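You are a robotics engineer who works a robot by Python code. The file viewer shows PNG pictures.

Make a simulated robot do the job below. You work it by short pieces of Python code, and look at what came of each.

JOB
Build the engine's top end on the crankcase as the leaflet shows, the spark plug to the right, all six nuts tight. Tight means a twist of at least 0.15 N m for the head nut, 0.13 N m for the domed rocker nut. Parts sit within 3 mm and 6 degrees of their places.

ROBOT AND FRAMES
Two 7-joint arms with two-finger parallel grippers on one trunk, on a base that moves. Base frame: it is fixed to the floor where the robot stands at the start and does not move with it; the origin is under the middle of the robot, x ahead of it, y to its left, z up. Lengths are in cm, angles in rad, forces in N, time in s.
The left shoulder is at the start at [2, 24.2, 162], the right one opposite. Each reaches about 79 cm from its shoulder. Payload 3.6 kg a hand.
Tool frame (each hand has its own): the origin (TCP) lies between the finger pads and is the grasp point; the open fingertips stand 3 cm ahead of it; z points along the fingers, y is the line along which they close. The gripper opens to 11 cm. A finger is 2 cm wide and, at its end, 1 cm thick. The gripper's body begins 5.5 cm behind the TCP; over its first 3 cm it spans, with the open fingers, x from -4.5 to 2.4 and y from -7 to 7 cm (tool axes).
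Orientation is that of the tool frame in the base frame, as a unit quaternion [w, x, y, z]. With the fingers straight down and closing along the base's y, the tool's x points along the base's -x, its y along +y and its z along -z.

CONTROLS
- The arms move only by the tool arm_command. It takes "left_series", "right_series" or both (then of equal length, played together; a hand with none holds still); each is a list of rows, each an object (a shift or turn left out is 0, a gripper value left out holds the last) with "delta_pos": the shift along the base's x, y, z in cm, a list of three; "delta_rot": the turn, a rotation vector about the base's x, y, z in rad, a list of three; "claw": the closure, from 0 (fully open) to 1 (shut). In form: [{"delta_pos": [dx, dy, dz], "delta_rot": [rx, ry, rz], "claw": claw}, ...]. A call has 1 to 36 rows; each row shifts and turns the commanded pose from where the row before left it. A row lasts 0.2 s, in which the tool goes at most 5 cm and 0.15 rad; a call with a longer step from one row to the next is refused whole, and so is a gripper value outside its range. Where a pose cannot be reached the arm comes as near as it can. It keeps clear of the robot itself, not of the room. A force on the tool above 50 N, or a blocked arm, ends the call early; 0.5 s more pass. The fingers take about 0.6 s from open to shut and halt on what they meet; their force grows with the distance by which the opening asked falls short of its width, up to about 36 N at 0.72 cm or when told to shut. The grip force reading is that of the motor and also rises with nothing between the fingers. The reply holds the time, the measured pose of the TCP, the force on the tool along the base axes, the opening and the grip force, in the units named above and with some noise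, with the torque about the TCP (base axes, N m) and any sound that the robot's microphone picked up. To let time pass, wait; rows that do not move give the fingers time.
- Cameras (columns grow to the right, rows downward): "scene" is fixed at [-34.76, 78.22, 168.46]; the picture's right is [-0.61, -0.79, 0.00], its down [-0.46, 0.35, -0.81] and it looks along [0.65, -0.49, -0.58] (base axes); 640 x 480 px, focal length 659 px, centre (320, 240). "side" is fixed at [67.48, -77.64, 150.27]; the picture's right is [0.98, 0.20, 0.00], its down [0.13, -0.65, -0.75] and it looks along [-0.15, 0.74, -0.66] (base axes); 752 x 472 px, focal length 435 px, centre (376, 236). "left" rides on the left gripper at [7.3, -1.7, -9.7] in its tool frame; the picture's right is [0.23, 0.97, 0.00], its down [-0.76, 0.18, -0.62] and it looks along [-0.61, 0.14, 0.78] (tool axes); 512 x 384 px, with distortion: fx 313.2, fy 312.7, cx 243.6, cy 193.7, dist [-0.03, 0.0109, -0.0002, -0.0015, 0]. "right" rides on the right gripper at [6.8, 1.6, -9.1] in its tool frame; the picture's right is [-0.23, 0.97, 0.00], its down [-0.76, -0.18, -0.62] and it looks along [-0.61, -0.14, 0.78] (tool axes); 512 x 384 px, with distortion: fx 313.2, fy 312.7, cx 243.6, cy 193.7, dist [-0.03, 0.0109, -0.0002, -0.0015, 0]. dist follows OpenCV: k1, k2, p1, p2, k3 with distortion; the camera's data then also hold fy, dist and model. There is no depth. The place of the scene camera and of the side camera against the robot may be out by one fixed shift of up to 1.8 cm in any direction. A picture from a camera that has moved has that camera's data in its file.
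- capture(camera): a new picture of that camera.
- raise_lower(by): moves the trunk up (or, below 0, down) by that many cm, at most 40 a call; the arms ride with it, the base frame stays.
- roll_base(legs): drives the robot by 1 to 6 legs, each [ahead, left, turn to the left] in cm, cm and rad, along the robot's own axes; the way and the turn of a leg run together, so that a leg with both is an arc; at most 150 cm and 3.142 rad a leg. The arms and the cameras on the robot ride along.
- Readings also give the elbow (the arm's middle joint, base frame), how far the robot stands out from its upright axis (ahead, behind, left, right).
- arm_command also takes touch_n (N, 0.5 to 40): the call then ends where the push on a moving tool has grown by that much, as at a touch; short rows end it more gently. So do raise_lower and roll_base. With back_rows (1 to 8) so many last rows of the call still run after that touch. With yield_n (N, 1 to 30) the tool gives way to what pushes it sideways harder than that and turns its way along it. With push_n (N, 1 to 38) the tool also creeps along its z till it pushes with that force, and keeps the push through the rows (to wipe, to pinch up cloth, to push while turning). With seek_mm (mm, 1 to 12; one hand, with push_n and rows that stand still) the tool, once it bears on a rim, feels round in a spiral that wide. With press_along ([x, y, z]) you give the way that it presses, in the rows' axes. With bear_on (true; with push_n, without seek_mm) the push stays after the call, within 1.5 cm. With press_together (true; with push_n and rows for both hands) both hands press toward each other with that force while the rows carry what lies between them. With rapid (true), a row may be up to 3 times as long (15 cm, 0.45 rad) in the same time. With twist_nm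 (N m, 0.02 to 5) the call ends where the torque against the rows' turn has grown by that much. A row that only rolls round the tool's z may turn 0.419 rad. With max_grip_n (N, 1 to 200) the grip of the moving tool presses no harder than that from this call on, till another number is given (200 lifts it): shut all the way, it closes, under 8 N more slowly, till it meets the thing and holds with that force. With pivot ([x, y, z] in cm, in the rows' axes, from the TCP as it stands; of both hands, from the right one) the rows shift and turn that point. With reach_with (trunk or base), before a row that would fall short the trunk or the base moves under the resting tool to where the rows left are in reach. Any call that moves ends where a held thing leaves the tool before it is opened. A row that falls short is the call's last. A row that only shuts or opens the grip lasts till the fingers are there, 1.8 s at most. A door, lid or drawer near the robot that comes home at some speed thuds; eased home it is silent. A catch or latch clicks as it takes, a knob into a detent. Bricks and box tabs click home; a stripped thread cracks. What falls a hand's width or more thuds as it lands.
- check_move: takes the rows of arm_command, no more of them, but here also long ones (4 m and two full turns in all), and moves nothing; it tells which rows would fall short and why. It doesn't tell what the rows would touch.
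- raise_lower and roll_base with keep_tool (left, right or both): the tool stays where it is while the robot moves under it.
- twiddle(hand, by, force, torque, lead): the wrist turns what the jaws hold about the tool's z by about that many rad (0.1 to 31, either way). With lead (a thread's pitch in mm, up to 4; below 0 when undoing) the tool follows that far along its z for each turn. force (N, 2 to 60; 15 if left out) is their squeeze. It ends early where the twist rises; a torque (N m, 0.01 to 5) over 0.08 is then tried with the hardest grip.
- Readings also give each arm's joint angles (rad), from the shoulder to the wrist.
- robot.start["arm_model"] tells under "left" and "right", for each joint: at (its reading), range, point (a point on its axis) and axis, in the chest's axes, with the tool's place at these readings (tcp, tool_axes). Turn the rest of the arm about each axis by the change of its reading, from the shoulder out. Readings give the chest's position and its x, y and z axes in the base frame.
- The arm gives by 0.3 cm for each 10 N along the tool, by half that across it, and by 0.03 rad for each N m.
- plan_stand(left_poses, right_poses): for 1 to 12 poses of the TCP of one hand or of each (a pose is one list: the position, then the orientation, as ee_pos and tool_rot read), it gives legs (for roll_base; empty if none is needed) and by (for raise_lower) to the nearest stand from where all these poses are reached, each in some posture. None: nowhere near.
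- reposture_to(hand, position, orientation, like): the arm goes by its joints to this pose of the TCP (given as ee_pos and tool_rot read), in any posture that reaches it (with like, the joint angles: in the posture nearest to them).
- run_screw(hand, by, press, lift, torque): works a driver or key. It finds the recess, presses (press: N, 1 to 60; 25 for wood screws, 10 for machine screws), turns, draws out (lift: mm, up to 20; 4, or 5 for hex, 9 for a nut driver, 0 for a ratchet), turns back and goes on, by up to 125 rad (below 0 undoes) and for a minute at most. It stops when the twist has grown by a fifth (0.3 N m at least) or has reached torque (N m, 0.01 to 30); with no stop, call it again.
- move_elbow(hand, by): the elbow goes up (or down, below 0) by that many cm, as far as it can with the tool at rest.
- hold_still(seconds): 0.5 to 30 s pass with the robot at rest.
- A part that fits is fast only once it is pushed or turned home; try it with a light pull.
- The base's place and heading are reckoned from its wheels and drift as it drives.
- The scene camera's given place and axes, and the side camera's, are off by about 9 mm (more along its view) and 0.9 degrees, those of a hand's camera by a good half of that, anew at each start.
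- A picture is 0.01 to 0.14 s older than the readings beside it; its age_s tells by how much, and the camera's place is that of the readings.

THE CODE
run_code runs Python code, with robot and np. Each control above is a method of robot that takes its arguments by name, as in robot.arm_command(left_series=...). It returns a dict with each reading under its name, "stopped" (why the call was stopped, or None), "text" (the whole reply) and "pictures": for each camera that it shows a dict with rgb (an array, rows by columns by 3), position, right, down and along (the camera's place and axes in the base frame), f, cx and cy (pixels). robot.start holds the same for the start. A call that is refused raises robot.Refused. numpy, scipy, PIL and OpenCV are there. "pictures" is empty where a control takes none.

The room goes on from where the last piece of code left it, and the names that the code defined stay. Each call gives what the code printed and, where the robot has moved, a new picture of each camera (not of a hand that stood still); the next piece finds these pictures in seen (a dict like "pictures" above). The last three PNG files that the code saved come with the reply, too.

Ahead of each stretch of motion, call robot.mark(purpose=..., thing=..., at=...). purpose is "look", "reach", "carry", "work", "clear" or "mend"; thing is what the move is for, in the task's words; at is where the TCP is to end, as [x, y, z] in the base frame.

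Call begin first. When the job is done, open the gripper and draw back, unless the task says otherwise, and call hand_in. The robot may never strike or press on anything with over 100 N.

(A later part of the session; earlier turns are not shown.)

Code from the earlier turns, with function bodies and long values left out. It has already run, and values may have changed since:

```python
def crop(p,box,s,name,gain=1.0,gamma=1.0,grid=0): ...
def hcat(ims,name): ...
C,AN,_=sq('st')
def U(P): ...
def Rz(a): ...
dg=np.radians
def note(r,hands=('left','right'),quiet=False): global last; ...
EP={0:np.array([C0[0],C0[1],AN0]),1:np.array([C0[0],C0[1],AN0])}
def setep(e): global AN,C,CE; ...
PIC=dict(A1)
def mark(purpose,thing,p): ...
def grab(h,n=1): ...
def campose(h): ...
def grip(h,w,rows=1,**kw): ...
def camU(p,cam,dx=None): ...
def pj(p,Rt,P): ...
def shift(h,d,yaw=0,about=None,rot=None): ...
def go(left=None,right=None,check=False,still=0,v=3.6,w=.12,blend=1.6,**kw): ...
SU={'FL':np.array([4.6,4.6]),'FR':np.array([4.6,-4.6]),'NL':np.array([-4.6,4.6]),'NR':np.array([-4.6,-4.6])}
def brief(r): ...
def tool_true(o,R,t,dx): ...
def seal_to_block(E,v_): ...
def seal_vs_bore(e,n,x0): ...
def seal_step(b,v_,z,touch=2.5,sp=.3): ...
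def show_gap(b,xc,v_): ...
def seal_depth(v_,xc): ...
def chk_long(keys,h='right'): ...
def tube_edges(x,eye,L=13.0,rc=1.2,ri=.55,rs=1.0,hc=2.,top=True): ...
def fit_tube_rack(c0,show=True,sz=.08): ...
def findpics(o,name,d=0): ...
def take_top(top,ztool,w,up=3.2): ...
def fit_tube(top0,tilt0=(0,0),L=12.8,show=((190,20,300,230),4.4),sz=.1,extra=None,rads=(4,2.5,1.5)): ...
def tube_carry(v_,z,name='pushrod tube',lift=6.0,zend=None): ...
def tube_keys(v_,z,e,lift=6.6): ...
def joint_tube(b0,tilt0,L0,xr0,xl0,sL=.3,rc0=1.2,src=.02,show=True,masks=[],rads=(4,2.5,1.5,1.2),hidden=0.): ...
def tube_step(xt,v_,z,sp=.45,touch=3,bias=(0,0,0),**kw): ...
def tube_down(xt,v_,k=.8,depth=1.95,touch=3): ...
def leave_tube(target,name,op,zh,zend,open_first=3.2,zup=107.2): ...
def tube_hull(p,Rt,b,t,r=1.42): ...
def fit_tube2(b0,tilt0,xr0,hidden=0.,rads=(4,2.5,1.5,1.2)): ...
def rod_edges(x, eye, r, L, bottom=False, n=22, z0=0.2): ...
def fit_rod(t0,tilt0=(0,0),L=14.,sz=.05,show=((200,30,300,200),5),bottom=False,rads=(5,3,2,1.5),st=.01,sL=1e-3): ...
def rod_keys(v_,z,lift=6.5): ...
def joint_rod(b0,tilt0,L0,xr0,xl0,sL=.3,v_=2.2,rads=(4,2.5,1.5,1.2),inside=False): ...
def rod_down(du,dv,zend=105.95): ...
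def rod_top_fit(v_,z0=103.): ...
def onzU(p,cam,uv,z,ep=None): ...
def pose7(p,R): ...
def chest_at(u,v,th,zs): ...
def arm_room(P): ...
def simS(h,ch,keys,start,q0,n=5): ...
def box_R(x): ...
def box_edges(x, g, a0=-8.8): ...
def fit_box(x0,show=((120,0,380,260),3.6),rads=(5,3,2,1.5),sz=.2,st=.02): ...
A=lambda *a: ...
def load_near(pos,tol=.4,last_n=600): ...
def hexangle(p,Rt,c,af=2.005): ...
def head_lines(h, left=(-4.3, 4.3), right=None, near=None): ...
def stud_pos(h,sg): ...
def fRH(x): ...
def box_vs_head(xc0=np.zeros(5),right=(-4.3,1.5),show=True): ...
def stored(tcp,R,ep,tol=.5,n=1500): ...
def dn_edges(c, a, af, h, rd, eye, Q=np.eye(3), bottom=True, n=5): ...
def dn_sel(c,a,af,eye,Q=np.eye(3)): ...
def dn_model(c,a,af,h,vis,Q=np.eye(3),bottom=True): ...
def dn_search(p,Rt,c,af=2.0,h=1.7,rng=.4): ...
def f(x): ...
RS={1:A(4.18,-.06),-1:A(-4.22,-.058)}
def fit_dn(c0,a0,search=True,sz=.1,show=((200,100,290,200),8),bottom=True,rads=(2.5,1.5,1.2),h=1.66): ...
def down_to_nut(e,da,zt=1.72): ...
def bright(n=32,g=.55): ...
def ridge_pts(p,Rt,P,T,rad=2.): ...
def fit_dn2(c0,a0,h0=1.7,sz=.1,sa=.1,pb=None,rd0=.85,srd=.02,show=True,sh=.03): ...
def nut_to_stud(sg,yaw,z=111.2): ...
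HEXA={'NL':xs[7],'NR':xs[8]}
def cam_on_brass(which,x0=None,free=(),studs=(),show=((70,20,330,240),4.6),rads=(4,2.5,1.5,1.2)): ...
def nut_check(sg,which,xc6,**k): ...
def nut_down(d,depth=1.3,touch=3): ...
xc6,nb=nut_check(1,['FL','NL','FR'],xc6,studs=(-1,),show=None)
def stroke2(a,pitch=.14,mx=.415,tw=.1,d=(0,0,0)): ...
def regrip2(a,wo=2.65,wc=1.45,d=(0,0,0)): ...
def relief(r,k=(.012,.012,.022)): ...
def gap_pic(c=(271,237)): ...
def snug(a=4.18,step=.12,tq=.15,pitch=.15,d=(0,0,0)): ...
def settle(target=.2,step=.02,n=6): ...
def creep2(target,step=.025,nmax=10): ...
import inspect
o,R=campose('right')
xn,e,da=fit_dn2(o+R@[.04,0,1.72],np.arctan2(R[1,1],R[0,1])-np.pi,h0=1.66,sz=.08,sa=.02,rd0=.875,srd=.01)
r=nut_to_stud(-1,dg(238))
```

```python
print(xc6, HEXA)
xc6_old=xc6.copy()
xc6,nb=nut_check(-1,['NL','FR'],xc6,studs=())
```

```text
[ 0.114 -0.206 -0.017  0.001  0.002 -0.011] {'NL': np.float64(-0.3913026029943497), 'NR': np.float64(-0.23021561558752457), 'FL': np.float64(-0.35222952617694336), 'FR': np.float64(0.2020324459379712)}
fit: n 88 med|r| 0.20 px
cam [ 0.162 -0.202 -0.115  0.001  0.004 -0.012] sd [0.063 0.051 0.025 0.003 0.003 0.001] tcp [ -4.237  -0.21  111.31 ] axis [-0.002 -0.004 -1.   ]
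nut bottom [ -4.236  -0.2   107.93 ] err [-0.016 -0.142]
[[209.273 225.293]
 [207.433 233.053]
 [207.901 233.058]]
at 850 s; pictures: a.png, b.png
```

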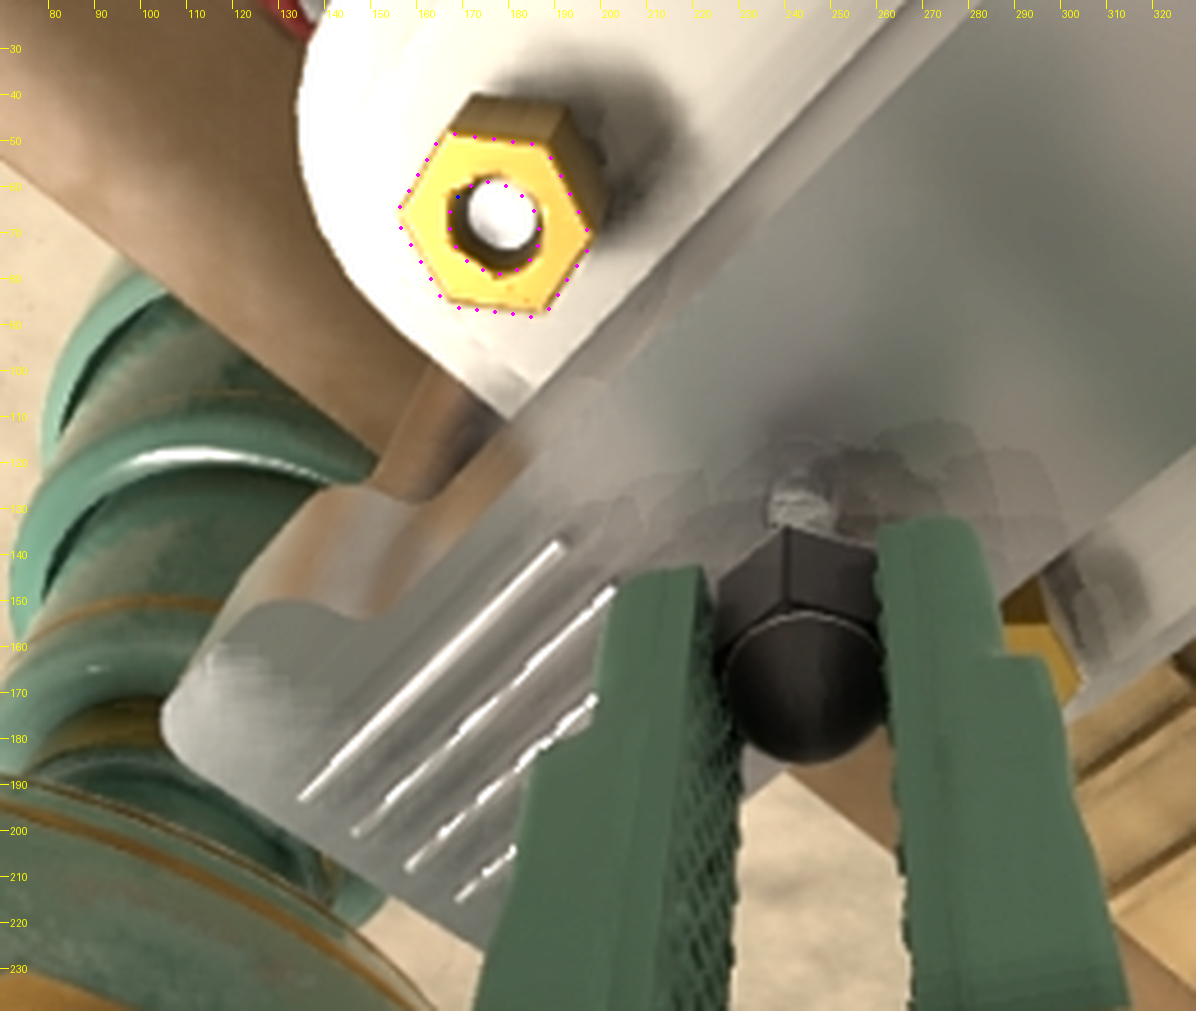

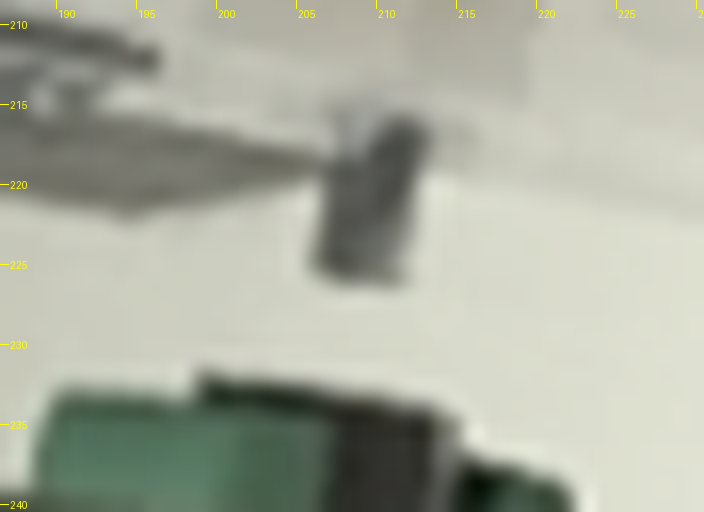

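```python
r=go(right=[shift('right',[.016,.14,-.55])+(None,.3)],still=1)
xc6,nb=nut_check(-1,['NL','FR'],xc6,studs=())
```

```text
t 851.4 stopped: None
  right U [ -4.284  -0.031 110.67 ] F [-0.4, -0.2, -1.3] M [0.02, 0.03, 0.01] w 1.75 g 14.1 q [1.728, 0.325, -1.595, 1.92, 2.243, -1.883, -1.803]
  > right joints allow a turn about the tool's z of: [5.76, -1.745]
  > stops so far: 1, the hardest at 63 N
   right cam-pose [ -4.154   0.105 110.679] minus cmd [0.05  0.023 0.029] [-0.004 -0.     0.   ]
fit: n 86 med|r| 0.23 px
cam [ 0.109 -0.199 -0.008  0.001  0.005 -0.014] sd [0.061 0.049 0.025 0.003 0.003 0.001] tcp [ -4.185  -0.001 110.696] axis [-0.005 -0.003 -1.   ]
nut bottom [ -4.191   0.011 107.316] err [0.029 0.069]
[[209.204 225.37 ]
 [209.133 228.029]
 [208.738 228.003]]
at 851 s; pictures: scene, right, side, a.png, b.png
```

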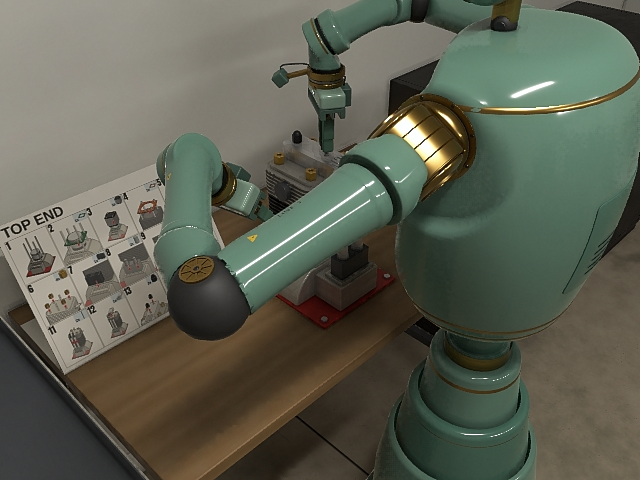

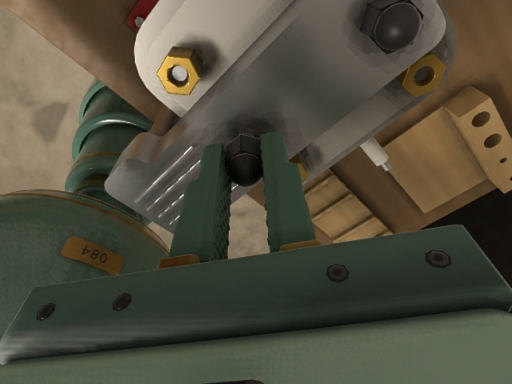

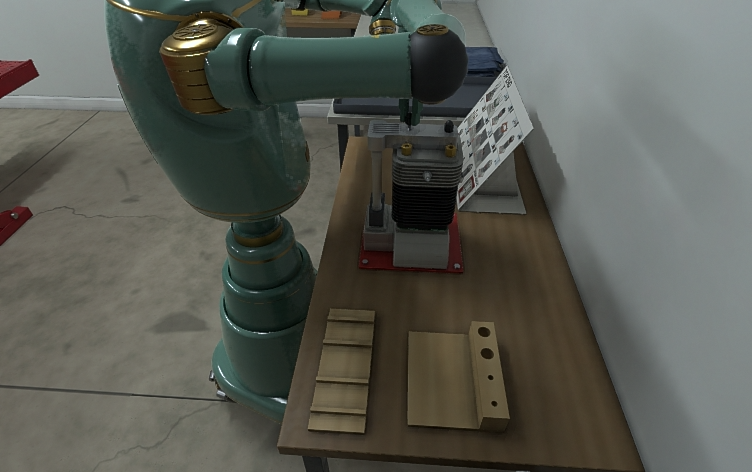

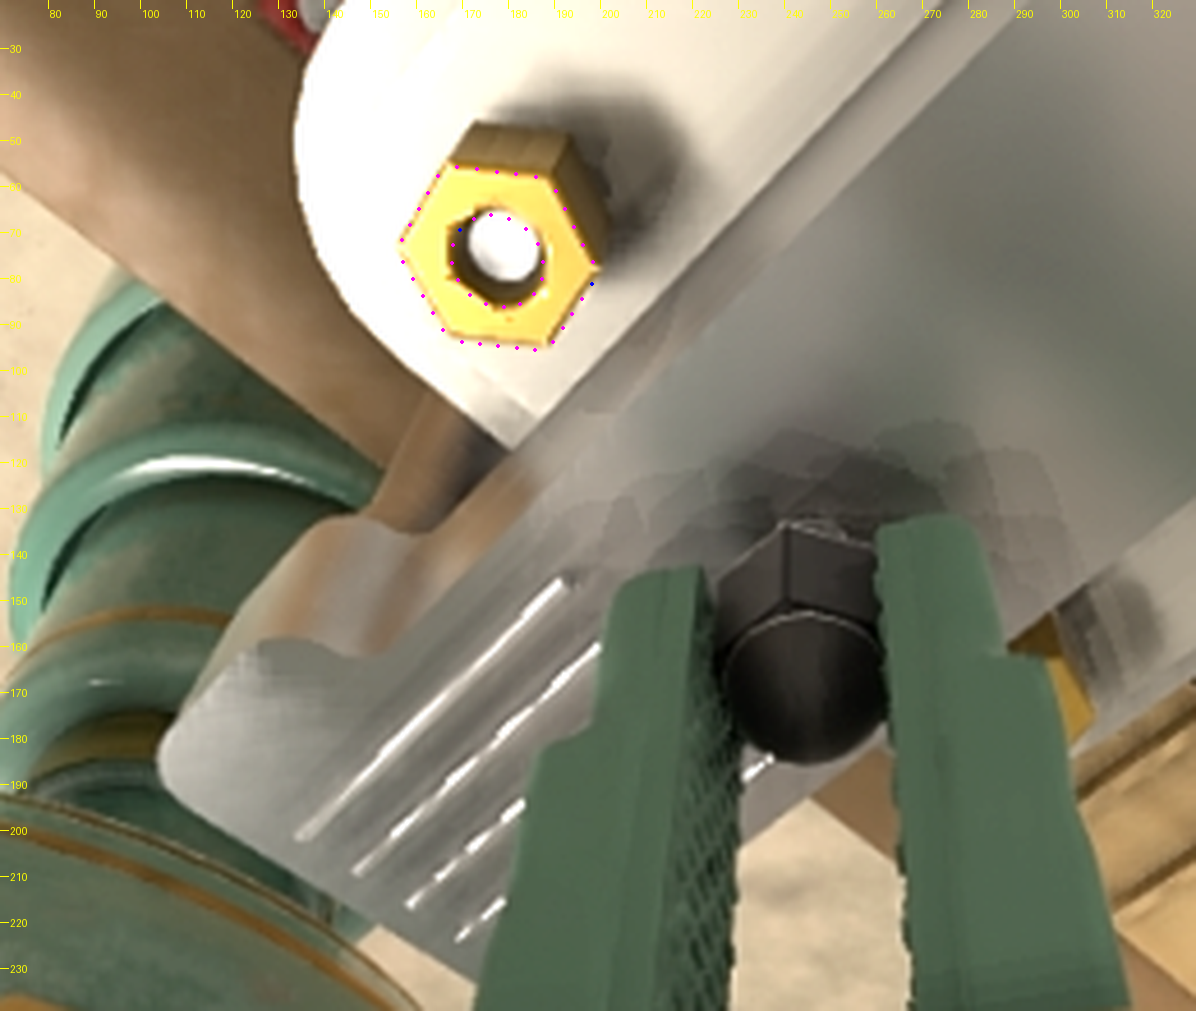

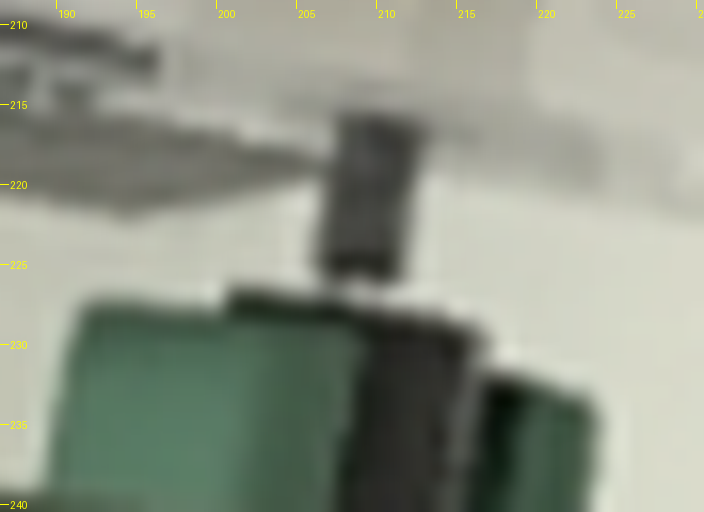

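```python
r=nut_down((-.005,-.02))
xc6,nb=nut_check(-1,['NL','FR'],xc6,studs=())
```

```text
t 853.1 stopped: stopped in row 6 (right hand): the force on the tool changed by as much as was asked; the commanded pose now lies on the row's line, as far along as the tool got
  right U [ -4.284  -0.031 110.4  ] F [-1.4, -0.4, -0.7] M [-0.02, 0.05, 0.03] w 1.75 g 14.5 q [1.719, 0.326, -1.597, 1.92, 2.236, -1.881, -1.805]
  > right joints allow a turn about the tool's z of: [5.76, -1.745]
  > stops so far: 1, the hardest at 63 N
  > stopped in row 6 (right hand): the force on the tool changed by as much as was asked; the commanded pose now lies on the row's line, as far along as the tool got
   right cam-pose [ -4.223   0.029 110.351] minus cmd [-0.014 -0.033  1.001] [-0.005  0.001  0.001]
  cmd reset to [ -4.209   0.062 110.376]
t 853.1 stop stopped in row 6 (right hand): the force on the tool changed by as much as was asked; the commanded pose now lies on the row's line, as far along as the tool got U [ -4.28  -0.03 110.4 ] F [-1.4, -0.4, -0.7] M [-0.02, 0.05, 0.03] w 1.75 g 14.5 q [1.719, 0.326, -1.597, 1.92, 2.236, -1.881, -1.805] []
fit: n 83 med|r| 0.24 px
cam [ 0.193 -0.183  0.023  0.001  0.006 -0.015] sd [0.054 0.048 0.025 0.003 0.003 0.001] tcp [ -4.178  -0.06  110.404] axis [-0.007 -0.005 -1.   ]
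nut bottom [ -4.192  -0.052 107.024] err [0.028 0.006]
[[209.302 225.363]
 [209.507 225.607]
 [209.266 225.565]]
at 853 s; pictures: scene, side, a.png, b.png
```

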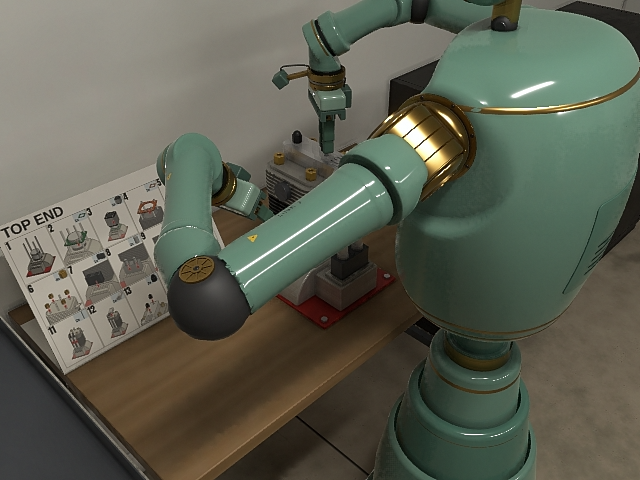

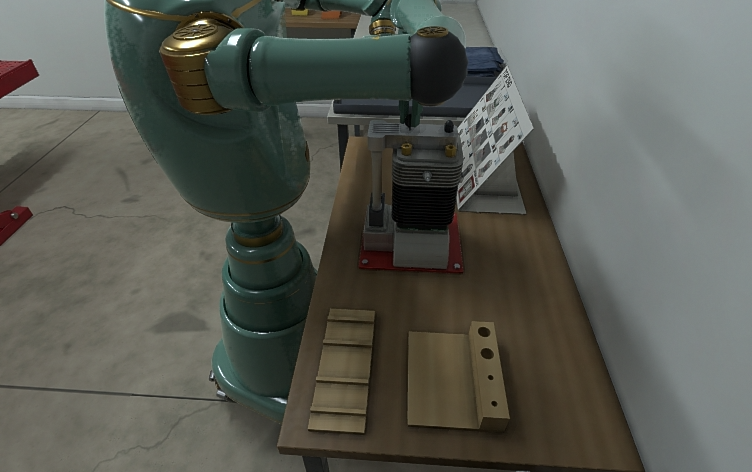

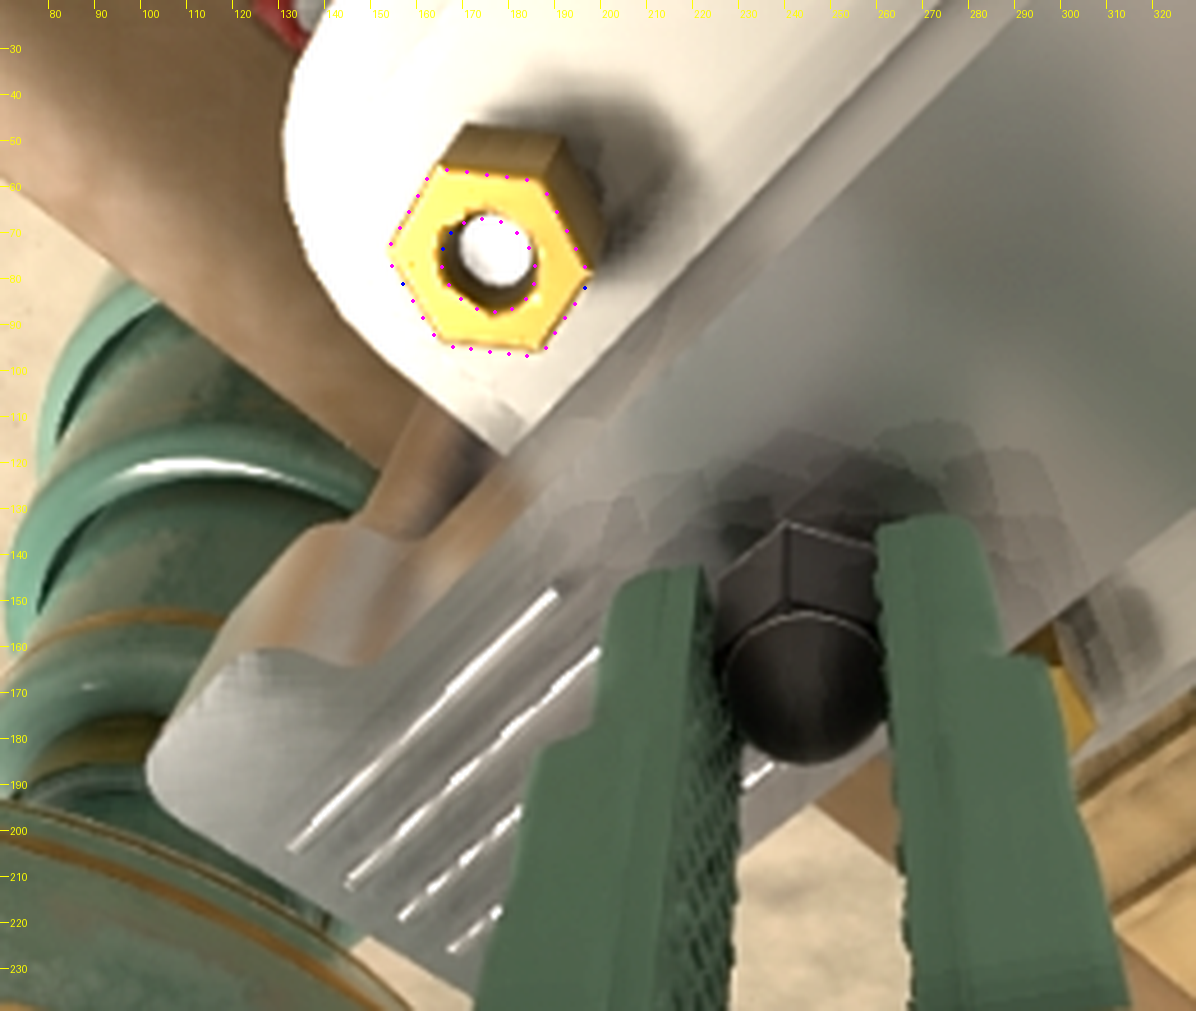

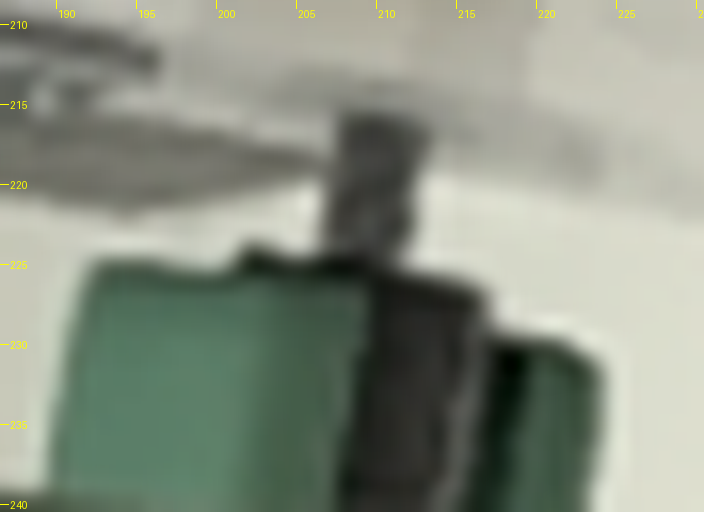

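```python
p=PIC['right']; Rt=camU(p,'right',xc6); o,R=campose('right'); eye=camU(p,'right')[1]; o2,R2=tool_true(o,R,eye,xc6[:6])
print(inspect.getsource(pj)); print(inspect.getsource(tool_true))
# earlier hover pose
oE=A(-4.237,-.21,111.31); 
yaw2=np.arctan2(-R2[1,0],-R2[0,0]); print(yaw2, R2[:,2])
def Rfrom(axis,yaw):
    z=np.array(axis,float); z/=np.linalg.norm(z); x=A(-np.cos(yaw),-np.sin(yaw),0); x-=z*(x@z); x/=np.linalg.norm(x); return np.c_[x,np.cross(z,x),z]
RE=Rfrom([-.002,-.004,-1],yaw2+.003)
def pjE(P): return pj(p,Rt,((np.atleast_2d(P)-oE)@RE)@R2.T+o2)
c=A(*SU['NL'][:2],104.6); 
print('hex',pjE([c+Rz(HEXA['NL']+np.pi/6+k*np.pi/3)@[2.005/2/np.cos(np.pi/6),0,0] for k in range(6)]))
th=np.linspace(0,2*np.pi,73); C=pjE(np.c_[RS[-1][0]+.396*np.cos(th),RS[-1][1]+.396*np.sin(th),107+0*th]); print('stud top',C.min(0),C.max(0),C.mean(0))
print('d/du',pjE([RS[-1][0]+.1,RS[-1][1],107])-pjE([*RS[-1],107]),'d/dv',pjE([RS[-1][0],RS[-1][1]+.1,107])-pjE([*RS[-1],107]))
xn,e,da=fit_dn2(o+R@[.025,0,1.73],np.arctan2(R[1,1],R[0,1])-np.pi,h0=1.65,sz=.05,sa=.02,rd0=.875,srd=.01)
Rl=camU(PIC['left'],'left'); print(Rl)
grab('scene',24); crop(PIC['scene'],(310,135,345,165),24,'c.png',1.3,.9,5)
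```

```text
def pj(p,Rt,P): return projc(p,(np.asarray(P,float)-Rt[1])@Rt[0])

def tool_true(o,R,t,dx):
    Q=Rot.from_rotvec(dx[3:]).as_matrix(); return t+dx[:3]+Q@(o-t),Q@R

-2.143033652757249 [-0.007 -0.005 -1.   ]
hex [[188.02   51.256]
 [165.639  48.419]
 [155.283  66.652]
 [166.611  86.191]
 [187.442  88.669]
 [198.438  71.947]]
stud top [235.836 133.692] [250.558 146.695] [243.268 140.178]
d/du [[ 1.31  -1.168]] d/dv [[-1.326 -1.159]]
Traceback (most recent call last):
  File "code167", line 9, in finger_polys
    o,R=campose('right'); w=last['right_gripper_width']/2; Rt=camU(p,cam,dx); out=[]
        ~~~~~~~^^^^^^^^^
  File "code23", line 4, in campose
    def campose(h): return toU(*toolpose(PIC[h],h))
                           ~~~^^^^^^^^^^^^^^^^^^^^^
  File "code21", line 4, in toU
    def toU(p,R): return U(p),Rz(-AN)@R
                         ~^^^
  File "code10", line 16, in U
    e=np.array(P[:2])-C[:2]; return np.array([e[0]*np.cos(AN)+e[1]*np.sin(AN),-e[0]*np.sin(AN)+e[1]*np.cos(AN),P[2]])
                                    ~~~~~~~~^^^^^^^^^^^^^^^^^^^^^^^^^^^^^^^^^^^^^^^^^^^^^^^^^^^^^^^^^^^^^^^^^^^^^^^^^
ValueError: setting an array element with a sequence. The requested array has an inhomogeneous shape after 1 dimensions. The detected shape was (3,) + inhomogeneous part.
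at 853 s; pictures: none, as the robot has not moved
```

```python
print(AN)
Pw=np.array([56.36,6.9,0]); Cr=Pw-Rz(AN)@A(-4.416,-.034,0); print(Cr)
print(last['right_ee_pos'], np.array(last['right_ee_pos'])-Rz(AN)@A(-4.284,-.031,0))
import linecache
for k,v in linecache.cache.items():
    if k.startswith('code') and len(v)>2:
        for l in v[2]:
            if __import__('re').search(r'(^|[;\s,])(C|AN)\s*(,\s*\w+\s*)*=[^=]',l): print(k,l.strip()[:220])
# globals used by helpers that my scratch names could have clobbered
import types,dis
def gl(co):
    s={i.argval for i in dis.get_instructions(co) if i.opname=='LOAD_GLOBAL'}
    for k in co.co_consts:
        if isinstance(k,types.CodeType): s|=gl(k)
    return s
for n,f in list(globals().items()):
    if isinstance(f,types.FunctionType) and f.__code__.co_filename.startswith('code'):
        b=gl(f.__code__)&{'c','th','p','o','R','Rt','eye','o2','R2','oE','RE','yaw2','Pw','Cr','k','v','l','n','f'}
        if b: print(n,b)
```

```text
0.13201400339587108
[60.733  7.515  0.   ]
[56.49, 6.92, 110.4] [ 60.733   7.515 110.4  ]
code10 C,AN,_=sq('st')
code11 hcat([ortho(A0[c],D[c],W(-15.5,-38,0),74.66,16,AN,22,gain=2) for c in ['right','scene']],'c.png')
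code20 CE=e; C=np.array([EP[e][0],EP[e][1],0]); AN=EP[e][2]
code275 th=np.linspace(0,2*np.pi,73); C=pjE(np.c_[RS[-1][0]+.396*np.cos(th),RS[-1][1]+.396*np.sin(th),107+0*th]); print('stud top',C.min(0),C.max(0),C.mean(0))
f {'p'}
rs {'R', 'Rt', 'c'}
toplane {'R', 'c'}
pjE {'Rt', 'p', 'oE', 'RE', 'o2', 'R2'}
at 853 s; pictures: none, as the robot has not moved
```

```python
C=np.array([EP[CE][0],EP[CE][1],0]); print(C,CE,U(last['right_ee_pos']))
o,R=campose('right')
xn,e,da=fit_dn2(o+R@[.025,0,1.73],np.arctan2(R[1,1],R[0,1])-np.pi,h0=1.65,sz=.05,sa=.02,rd0=.875,srd=.01)
Rl=camU(PIC['left'],'left'); print(Rl)
grab('scene',24); crop(PIC['scene'],(310,135,345,165),24,'c.png',1.3,.9,5)
print(camU(PIC['scene'],'scene'))
```

```text
[60.733  7.515  0.   ] 6 [ -4.284  -0.031 110.4  ]
n 18 16 med 0.24 nut [ -4.213   0.057 108.621  -3.59    1.66    0.865] in tool [ 0.038 -0.01   1.73 ] hex - tool 0.109 sd [0.023 0.022 0.049 0.021 0.025 0.011]
(array([[ 0.911,  0.218,  0.35 ],
       [ 0.383, -0.133, -0.914],
       [-0.152,  0.967, -0.204]]), array([-14.402,  35.935, 110.274]))
(array([[-0.707, -0.411,  0.576],
       [-0.707,  0.413, -0.574],
       [-0.002, -0.813, -0.583]]), array([-84.782,  82.119, 167.974]))
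at 853 s; pictures: a.png, c.png
```

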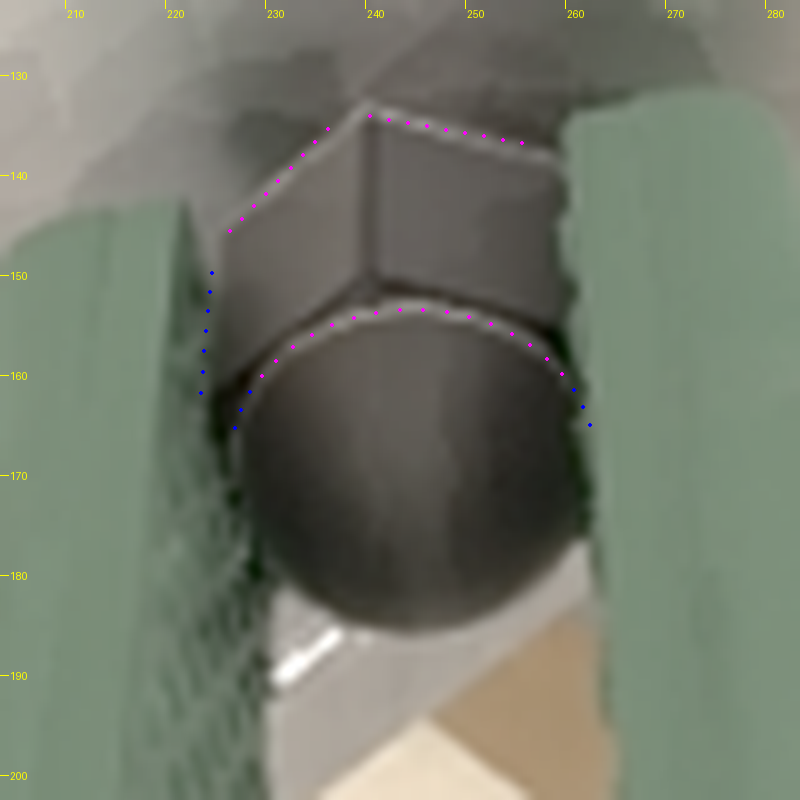

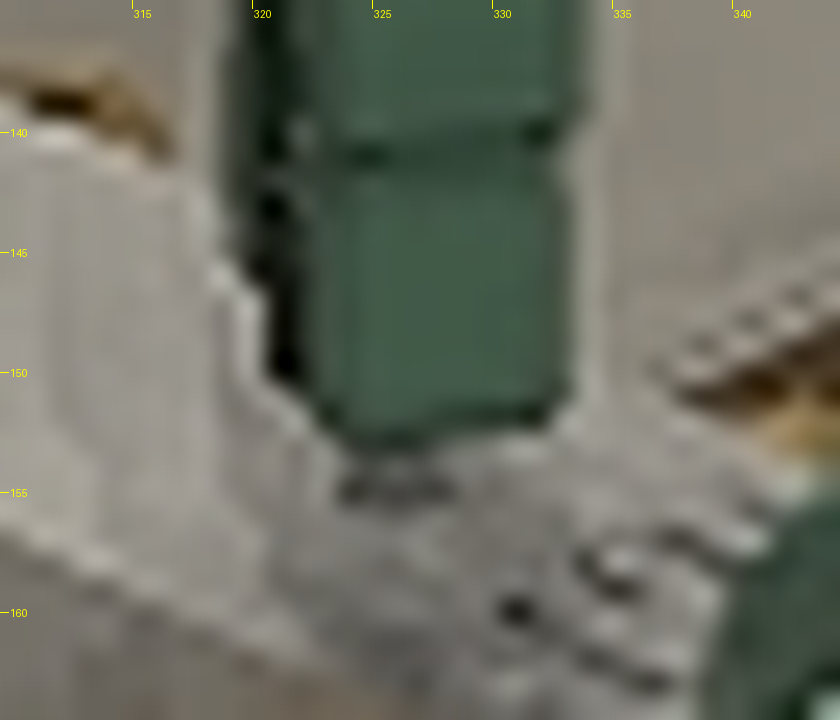

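```python
import re
ks=sorted([k for k in linecache.cache if re.fullmatch(r'code\d+',k)],key=lambda k:int(k[4:]))
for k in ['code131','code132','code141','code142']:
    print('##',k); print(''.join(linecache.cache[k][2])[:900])
# what the stud's base looked like from the 2nd hover: predicted arc of the hole
p=PIC['right']; Rt=camU(p,'right',xc6); o,R=campose('right'); eye=camU(p,'right')[1]; o2,R2=tool_true(o,R,eye,xc6[:6])
oE=A(-4.185,-.001,110.696); RE=Rfrom([-.005,-.003,-1],yaw2+.001)
th=np.linspace(0,2*np.pi,73)
for rr in (.4,.5):
    q_=pjE(np.c_[RS[-1][0]+rr*np.cos(th),RS[-1][1]+rr*np.sin(th),105.93+0*th]); print(rr,q_.min(0),q_.max(0),q_.mean(0))
oE=A(-4.237,-.21,111.31); RE=Rfrom([-.002,-.004,-1],yaw2+.003)
for z_ in (105.93,106.3,106.6):
    q_=pjE(np.c_[RS[-1][0]+.4*np.cos(th),RS[-1][1]+.4*np.sin(th),z_+0*th]); print(z_,q_.min(0),q_.max(0),q_.mean(0))
```

```text
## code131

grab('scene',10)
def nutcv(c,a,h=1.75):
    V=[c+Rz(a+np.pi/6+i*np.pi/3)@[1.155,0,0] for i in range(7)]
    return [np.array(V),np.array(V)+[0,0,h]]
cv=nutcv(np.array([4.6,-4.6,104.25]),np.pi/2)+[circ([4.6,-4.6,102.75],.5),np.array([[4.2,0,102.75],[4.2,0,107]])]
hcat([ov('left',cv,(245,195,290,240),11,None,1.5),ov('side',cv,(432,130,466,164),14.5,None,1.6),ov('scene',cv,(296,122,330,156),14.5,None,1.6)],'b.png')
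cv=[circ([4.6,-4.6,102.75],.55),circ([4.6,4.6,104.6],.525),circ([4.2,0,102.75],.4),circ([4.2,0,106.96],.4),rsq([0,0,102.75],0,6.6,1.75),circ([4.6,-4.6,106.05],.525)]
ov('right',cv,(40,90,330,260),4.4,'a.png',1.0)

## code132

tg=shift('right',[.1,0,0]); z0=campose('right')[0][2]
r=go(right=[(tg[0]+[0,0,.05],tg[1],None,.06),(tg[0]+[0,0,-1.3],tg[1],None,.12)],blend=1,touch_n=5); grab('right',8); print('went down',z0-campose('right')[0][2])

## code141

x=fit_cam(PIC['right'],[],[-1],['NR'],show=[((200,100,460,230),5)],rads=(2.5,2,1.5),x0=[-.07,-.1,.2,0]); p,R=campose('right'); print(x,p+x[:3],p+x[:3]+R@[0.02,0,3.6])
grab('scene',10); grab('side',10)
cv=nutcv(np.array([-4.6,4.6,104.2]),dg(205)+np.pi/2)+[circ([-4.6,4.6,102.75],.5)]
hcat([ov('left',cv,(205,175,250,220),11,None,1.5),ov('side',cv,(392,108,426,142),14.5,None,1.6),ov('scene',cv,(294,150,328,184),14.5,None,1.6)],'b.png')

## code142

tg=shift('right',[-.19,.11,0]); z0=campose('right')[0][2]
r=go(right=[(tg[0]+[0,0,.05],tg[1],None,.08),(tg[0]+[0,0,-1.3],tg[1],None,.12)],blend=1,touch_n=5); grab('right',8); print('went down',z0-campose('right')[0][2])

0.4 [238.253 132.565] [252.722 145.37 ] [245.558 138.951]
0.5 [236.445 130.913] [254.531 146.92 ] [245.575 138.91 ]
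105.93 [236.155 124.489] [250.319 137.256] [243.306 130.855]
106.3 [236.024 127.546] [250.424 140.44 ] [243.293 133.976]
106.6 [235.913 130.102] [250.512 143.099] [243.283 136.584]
at 853 s; pictures: none, as the robot has not moved
```

```python
tg=shift('right',[-.035,-.02,0]); z0=campose('right')[0][2]
r=go(right=[(tg[0]+[0,0,.03],tg[1],None,.06),(tg[0]+[0,0,-1.0],tg[1],None,.09)],blend=.05,touch_n=4); brief(r)
xc6,nb=nut_check(-1,['NL','FR'],xc6,studs=(),show=None); print('went down',z0-campose('right')[0][2])
```

```text
t 855.9 stopped: stopped in row 11 (right hand): the force on the tool changed by as much as was asked; the commanded pose now lies on the row's line, as far along as the tool got
  right U [ -4.277  -0.052 109.73 ] F [-1.7, -1.7, 0.8] M [-0.08, 0.05, 0.01] w 1.75 g 14.0 q [1.707, 0.326, -1.602, 1.922, 2.218, -1.876, -1.806]
  > right joints allow a turn about the tool's z of: [5.76, -1.745]
  > stops so far: 1, the hardest at 63 N
  > stopped in row 11 (right hand): the force on the tool changed by as much as was asked; the commanded pose now lies on the row's line, as far along as the tool got
   right cam-pose [ -4.195   0.046 109.734] minus cmd [0.049 0.004 0.359] [-0.007  0.002 -0.   ]
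  cmd reset to [ -4.244   0.042 109.732]
t 855.9 stop stopped in row 11 (right hand): the force on the tool changed by as much as was asked; the commanded pose now lies on the row's line, as far along as the tool got U [ -4.28  -0.05 109.73] F [-1.7, -1.7, 0.8] M [-0.08, 0.05, 0.01] w 1.75 g 14.0 q [1.707, 0.326, -1.602, 1.922, 2.218, -1.876, -1.806] []
fit: n 82 med|r| 0.25 px
cam [ 0.174 -0.239  0.082  0.001  0.008 -0.015] sd [0.066 0.049 0.026 0.003 0.004 0.001] tcp [ -4.199  -0.087 109.856] axis [-0.01  -0.005 -1.   ]
nut bottom [ -4.224  -0.08  106.477] err [-0.004 -0.022]
[[209.41  225.407]
 [210.087 221.071]
 [210.176 221.068]]
went down 0.6168050786536128
at 856 s; pictures: scene, right, side, b.png
```

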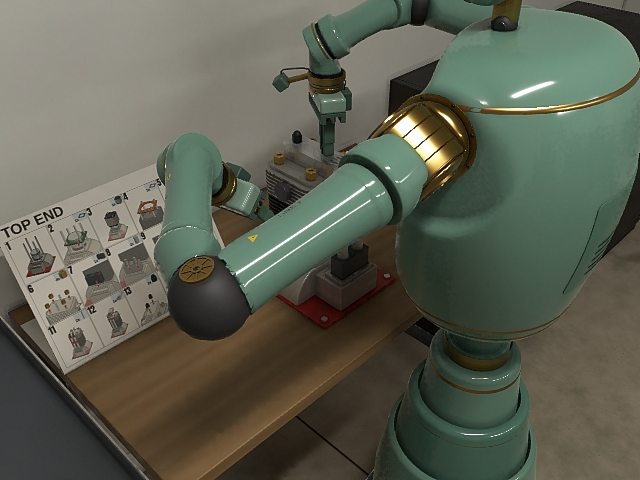

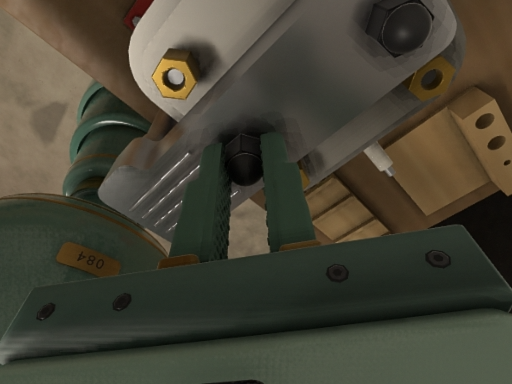

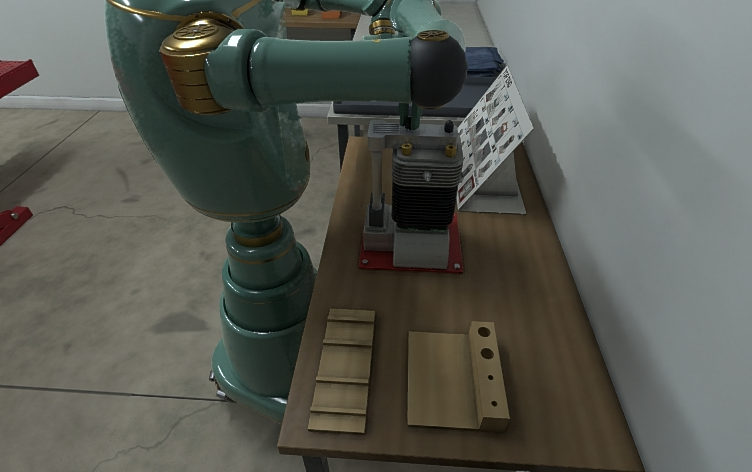

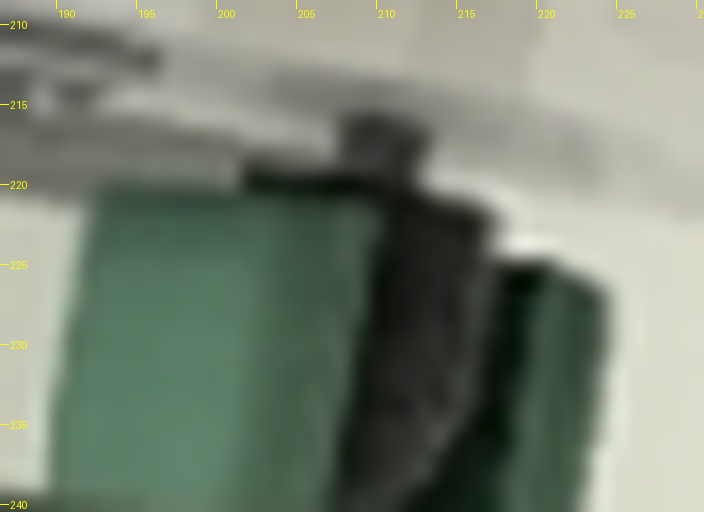

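```python
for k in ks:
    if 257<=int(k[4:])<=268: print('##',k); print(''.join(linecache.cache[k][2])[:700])
mark('work','domed rocker nut',campose('right')[0]+[0,0,-.5])
r=stroke2(4.05,mx=.33,d=(-.01,-.01,0))
grab('right',16); o,R=campose('right'); print(o)
xn,e,da=fit_dn2(o+R@[.025,0,1.73],np.arctan2(R[1,1],R[0,1])-np.pi,h0=1.65,sz=.05,sa=.02,rd0=.875,srd=.01)
gap_pic((209,224)).save('b.png')
```

```text
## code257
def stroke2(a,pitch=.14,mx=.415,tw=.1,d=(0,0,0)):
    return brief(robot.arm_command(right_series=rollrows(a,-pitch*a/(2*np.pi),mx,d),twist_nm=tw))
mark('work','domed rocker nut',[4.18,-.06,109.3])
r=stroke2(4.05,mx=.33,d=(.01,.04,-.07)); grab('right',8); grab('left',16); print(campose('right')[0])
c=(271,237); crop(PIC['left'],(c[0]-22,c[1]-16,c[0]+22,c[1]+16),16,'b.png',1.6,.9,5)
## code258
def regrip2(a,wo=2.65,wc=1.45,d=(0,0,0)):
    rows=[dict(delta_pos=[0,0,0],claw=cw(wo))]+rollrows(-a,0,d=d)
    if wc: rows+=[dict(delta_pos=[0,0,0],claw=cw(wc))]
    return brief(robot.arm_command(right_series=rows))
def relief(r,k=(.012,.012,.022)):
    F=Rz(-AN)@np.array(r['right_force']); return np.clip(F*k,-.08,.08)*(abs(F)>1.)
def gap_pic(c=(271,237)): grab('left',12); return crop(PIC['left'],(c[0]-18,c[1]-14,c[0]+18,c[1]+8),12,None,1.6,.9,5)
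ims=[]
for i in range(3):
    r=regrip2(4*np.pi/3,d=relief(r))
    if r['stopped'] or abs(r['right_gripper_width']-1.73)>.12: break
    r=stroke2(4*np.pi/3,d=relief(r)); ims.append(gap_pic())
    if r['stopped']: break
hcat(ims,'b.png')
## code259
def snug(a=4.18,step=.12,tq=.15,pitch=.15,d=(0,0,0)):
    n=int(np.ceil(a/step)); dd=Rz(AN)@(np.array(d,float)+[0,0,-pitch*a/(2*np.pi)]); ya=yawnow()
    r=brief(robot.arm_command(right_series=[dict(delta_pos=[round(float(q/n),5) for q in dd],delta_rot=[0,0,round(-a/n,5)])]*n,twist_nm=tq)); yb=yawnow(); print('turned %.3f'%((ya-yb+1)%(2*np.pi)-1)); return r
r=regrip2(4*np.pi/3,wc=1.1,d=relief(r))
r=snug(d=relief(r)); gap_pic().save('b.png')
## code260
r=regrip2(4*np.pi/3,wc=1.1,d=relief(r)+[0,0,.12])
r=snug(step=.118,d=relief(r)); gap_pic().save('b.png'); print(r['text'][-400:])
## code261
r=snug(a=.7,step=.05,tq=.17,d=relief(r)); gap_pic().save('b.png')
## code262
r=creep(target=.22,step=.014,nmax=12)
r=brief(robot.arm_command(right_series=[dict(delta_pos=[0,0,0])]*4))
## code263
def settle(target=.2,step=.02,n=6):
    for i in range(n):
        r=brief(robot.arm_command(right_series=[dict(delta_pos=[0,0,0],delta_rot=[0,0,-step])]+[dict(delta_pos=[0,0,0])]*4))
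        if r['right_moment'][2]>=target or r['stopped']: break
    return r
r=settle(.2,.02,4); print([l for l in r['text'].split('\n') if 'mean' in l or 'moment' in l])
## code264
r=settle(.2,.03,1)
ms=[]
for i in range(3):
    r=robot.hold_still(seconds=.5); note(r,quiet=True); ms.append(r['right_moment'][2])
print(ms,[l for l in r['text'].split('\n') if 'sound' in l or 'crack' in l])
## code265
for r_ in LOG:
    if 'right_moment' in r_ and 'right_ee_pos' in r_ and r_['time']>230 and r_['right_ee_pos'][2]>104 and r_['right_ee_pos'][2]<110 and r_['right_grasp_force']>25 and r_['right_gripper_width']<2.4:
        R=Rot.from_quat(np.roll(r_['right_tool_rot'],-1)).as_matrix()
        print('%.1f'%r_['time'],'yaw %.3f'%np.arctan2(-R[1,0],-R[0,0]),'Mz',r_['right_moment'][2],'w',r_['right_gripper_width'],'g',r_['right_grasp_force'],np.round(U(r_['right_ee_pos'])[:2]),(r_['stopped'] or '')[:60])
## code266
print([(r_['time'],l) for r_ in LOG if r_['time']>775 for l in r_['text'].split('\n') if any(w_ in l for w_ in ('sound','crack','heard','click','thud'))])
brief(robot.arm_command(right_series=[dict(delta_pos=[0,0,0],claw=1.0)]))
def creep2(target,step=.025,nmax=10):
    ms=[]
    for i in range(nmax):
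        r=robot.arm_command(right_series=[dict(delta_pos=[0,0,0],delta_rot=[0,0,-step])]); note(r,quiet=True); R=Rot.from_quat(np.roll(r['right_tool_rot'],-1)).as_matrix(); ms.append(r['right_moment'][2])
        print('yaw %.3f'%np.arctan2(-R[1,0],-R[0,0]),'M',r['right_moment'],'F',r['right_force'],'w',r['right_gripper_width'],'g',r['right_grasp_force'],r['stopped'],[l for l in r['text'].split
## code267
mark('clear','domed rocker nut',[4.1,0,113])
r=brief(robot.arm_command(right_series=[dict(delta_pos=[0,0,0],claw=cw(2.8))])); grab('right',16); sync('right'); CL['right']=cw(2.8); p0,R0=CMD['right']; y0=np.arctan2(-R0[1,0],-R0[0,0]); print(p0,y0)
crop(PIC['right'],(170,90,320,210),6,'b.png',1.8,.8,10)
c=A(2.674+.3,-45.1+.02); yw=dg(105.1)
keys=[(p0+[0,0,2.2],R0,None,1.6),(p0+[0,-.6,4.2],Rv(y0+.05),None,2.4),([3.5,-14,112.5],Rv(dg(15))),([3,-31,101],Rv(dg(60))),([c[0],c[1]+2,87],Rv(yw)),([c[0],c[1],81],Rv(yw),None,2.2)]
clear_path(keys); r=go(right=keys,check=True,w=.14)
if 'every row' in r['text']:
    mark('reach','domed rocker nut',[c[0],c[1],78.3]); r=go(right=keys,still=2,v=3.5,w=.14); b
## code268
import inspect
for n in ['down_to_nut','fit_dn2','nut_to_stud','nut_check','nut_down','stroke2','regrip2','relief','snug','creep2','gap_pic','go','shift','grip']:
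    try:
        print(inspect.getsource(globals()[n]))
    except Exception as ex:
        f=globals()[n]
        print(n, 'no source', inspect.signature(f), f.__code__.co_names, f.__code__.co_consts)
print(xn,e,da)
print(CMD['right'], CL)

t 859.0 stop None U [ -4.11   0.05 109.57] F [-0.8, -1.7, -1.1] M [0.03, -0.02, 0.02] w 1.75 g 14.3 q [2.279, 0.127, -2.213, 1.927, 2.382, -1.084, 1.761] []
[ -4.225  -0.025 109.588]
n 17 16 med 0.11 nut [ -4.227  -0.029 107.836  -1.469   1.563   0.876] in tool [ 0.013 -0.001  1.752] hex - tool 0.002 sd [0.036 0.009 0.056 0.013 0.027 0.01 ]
at 859 s; pictures: scene, right, side, a.png, b.png
```

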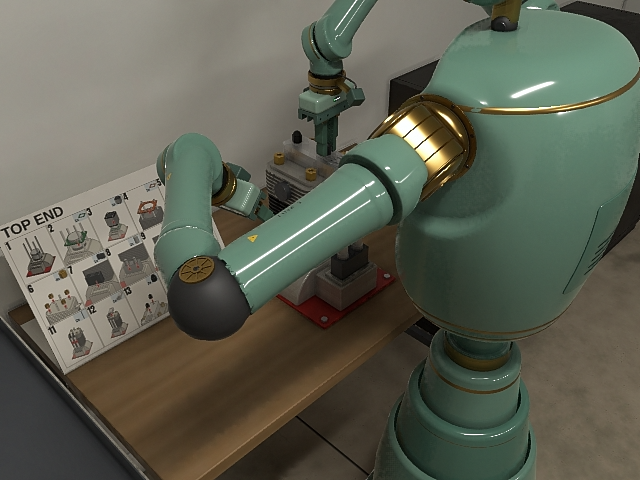

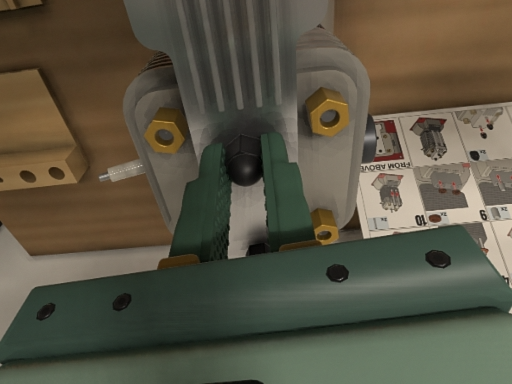

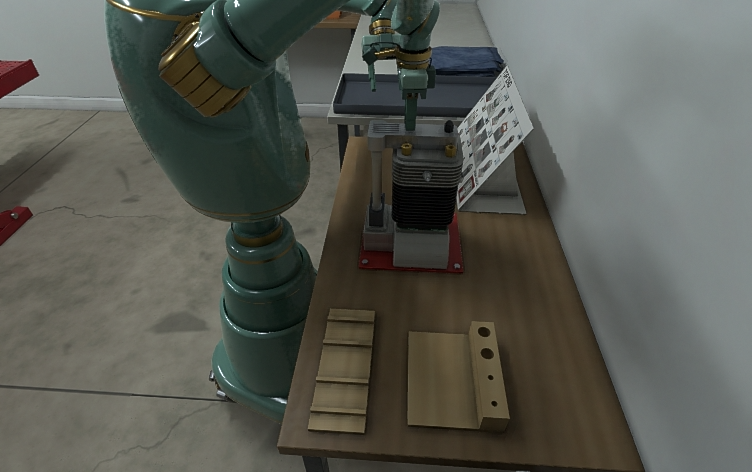

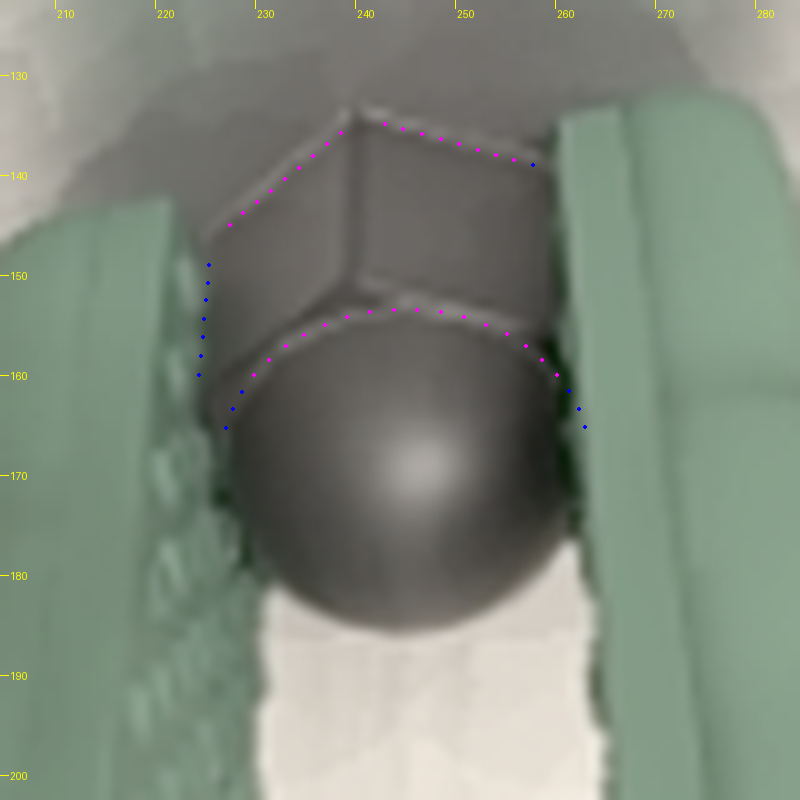

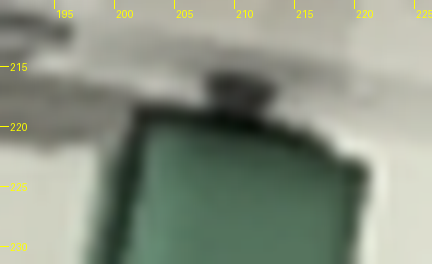

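```python
ims=[]
for i in range(4):
    r=regrip2(4*np.pi/3,d=relief(r)+[0,0,[0,.07,.08,.08][i]])
    if r['stopped'] or abs(r['right_gripper_width']-1.73)>.12: break
    r=stroke2(4*np.pi/3,pitch=.146,d=relief(r)); ims.append(gap_pic((209,224)))
    if r['stopped']: break
hcat(ims,'b.png')
```

```text
t 863.4 stop None U [ -4.44   0.06 109.62] F [-0.3, 1.0, 0.0] M [0.06, -0.03, 0.0] w 1.75 g 14.6 q [1.587, 0.321, -1.478, 1.92, 2.231, -2.051, -1.848] []
t 866.2 stop None U [ -4.34   0.24 109.53] F [-3.4, -1.0, 0.0] M [0.1, 0.14, -0.02] w 1.75 g 14.1 q [2.264, 0.141, -2.196, 1.93, 2.37, -1.107, 1.784] []
t 869.9 stop None U [ -4.23  -0.01 109.65] F [-2.5, -0.5, 0.1] M [0.03, -0.05, 0.02] w 1.76 g 14.3 q [1.581, 0.323, -1.475, 1.918, 2.232, -2.054, -1.852] []
t 872.7 stop None U [ -4.28  -0.03 109.73] F [3.4, -0.3, 0.1] M [0.05, -0.04, -0.01] w 1.75 g 14.6 q [2.25, 0.145, -2.19, 1.929, 2.353, -1.108, 1.796] []
t 876.7 stop None U [ -4.42  -0.02 109.72] F [-2.2, -0.4, 0.7] M [-0.05, 0.01, 0.0] w 1.75 g 14.3 q [1.585, 0.325, -1.468, 1.922, 2.239, -2.059, -1.85] []
t 879.4 stop None U [ -4.27   0.04 109.64] F [0.8, 1.2, 0.6] M [0.05, -0.02, 0.02] w 1.75 g 14.1 q [2.262, 0.15, -2.187, 1.934, 2.361, -1.114, 1.791] []
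t 883.3 stop None U [ -4.39   0.04 109.66] F [1.6, 0.6, 1.2] M [-0.01, -0.02, -0.02] w 1.75 g 14.7 q [1.583, 0.323, -1.463, 1.927, 2.236, -2.065, -1.843] []
t 886.1 stop None U [ -4.27   0.06 109.65] F [0.8, 2.2, 0.0] M [-0.01, 0.05, 0.01] w 1.75 g 14.4 q [2.264, 0.152, -2.18, 1.934, 2.37, -1.124, 1.796] []
at 886 s; pictures: scene, side, b.png
```

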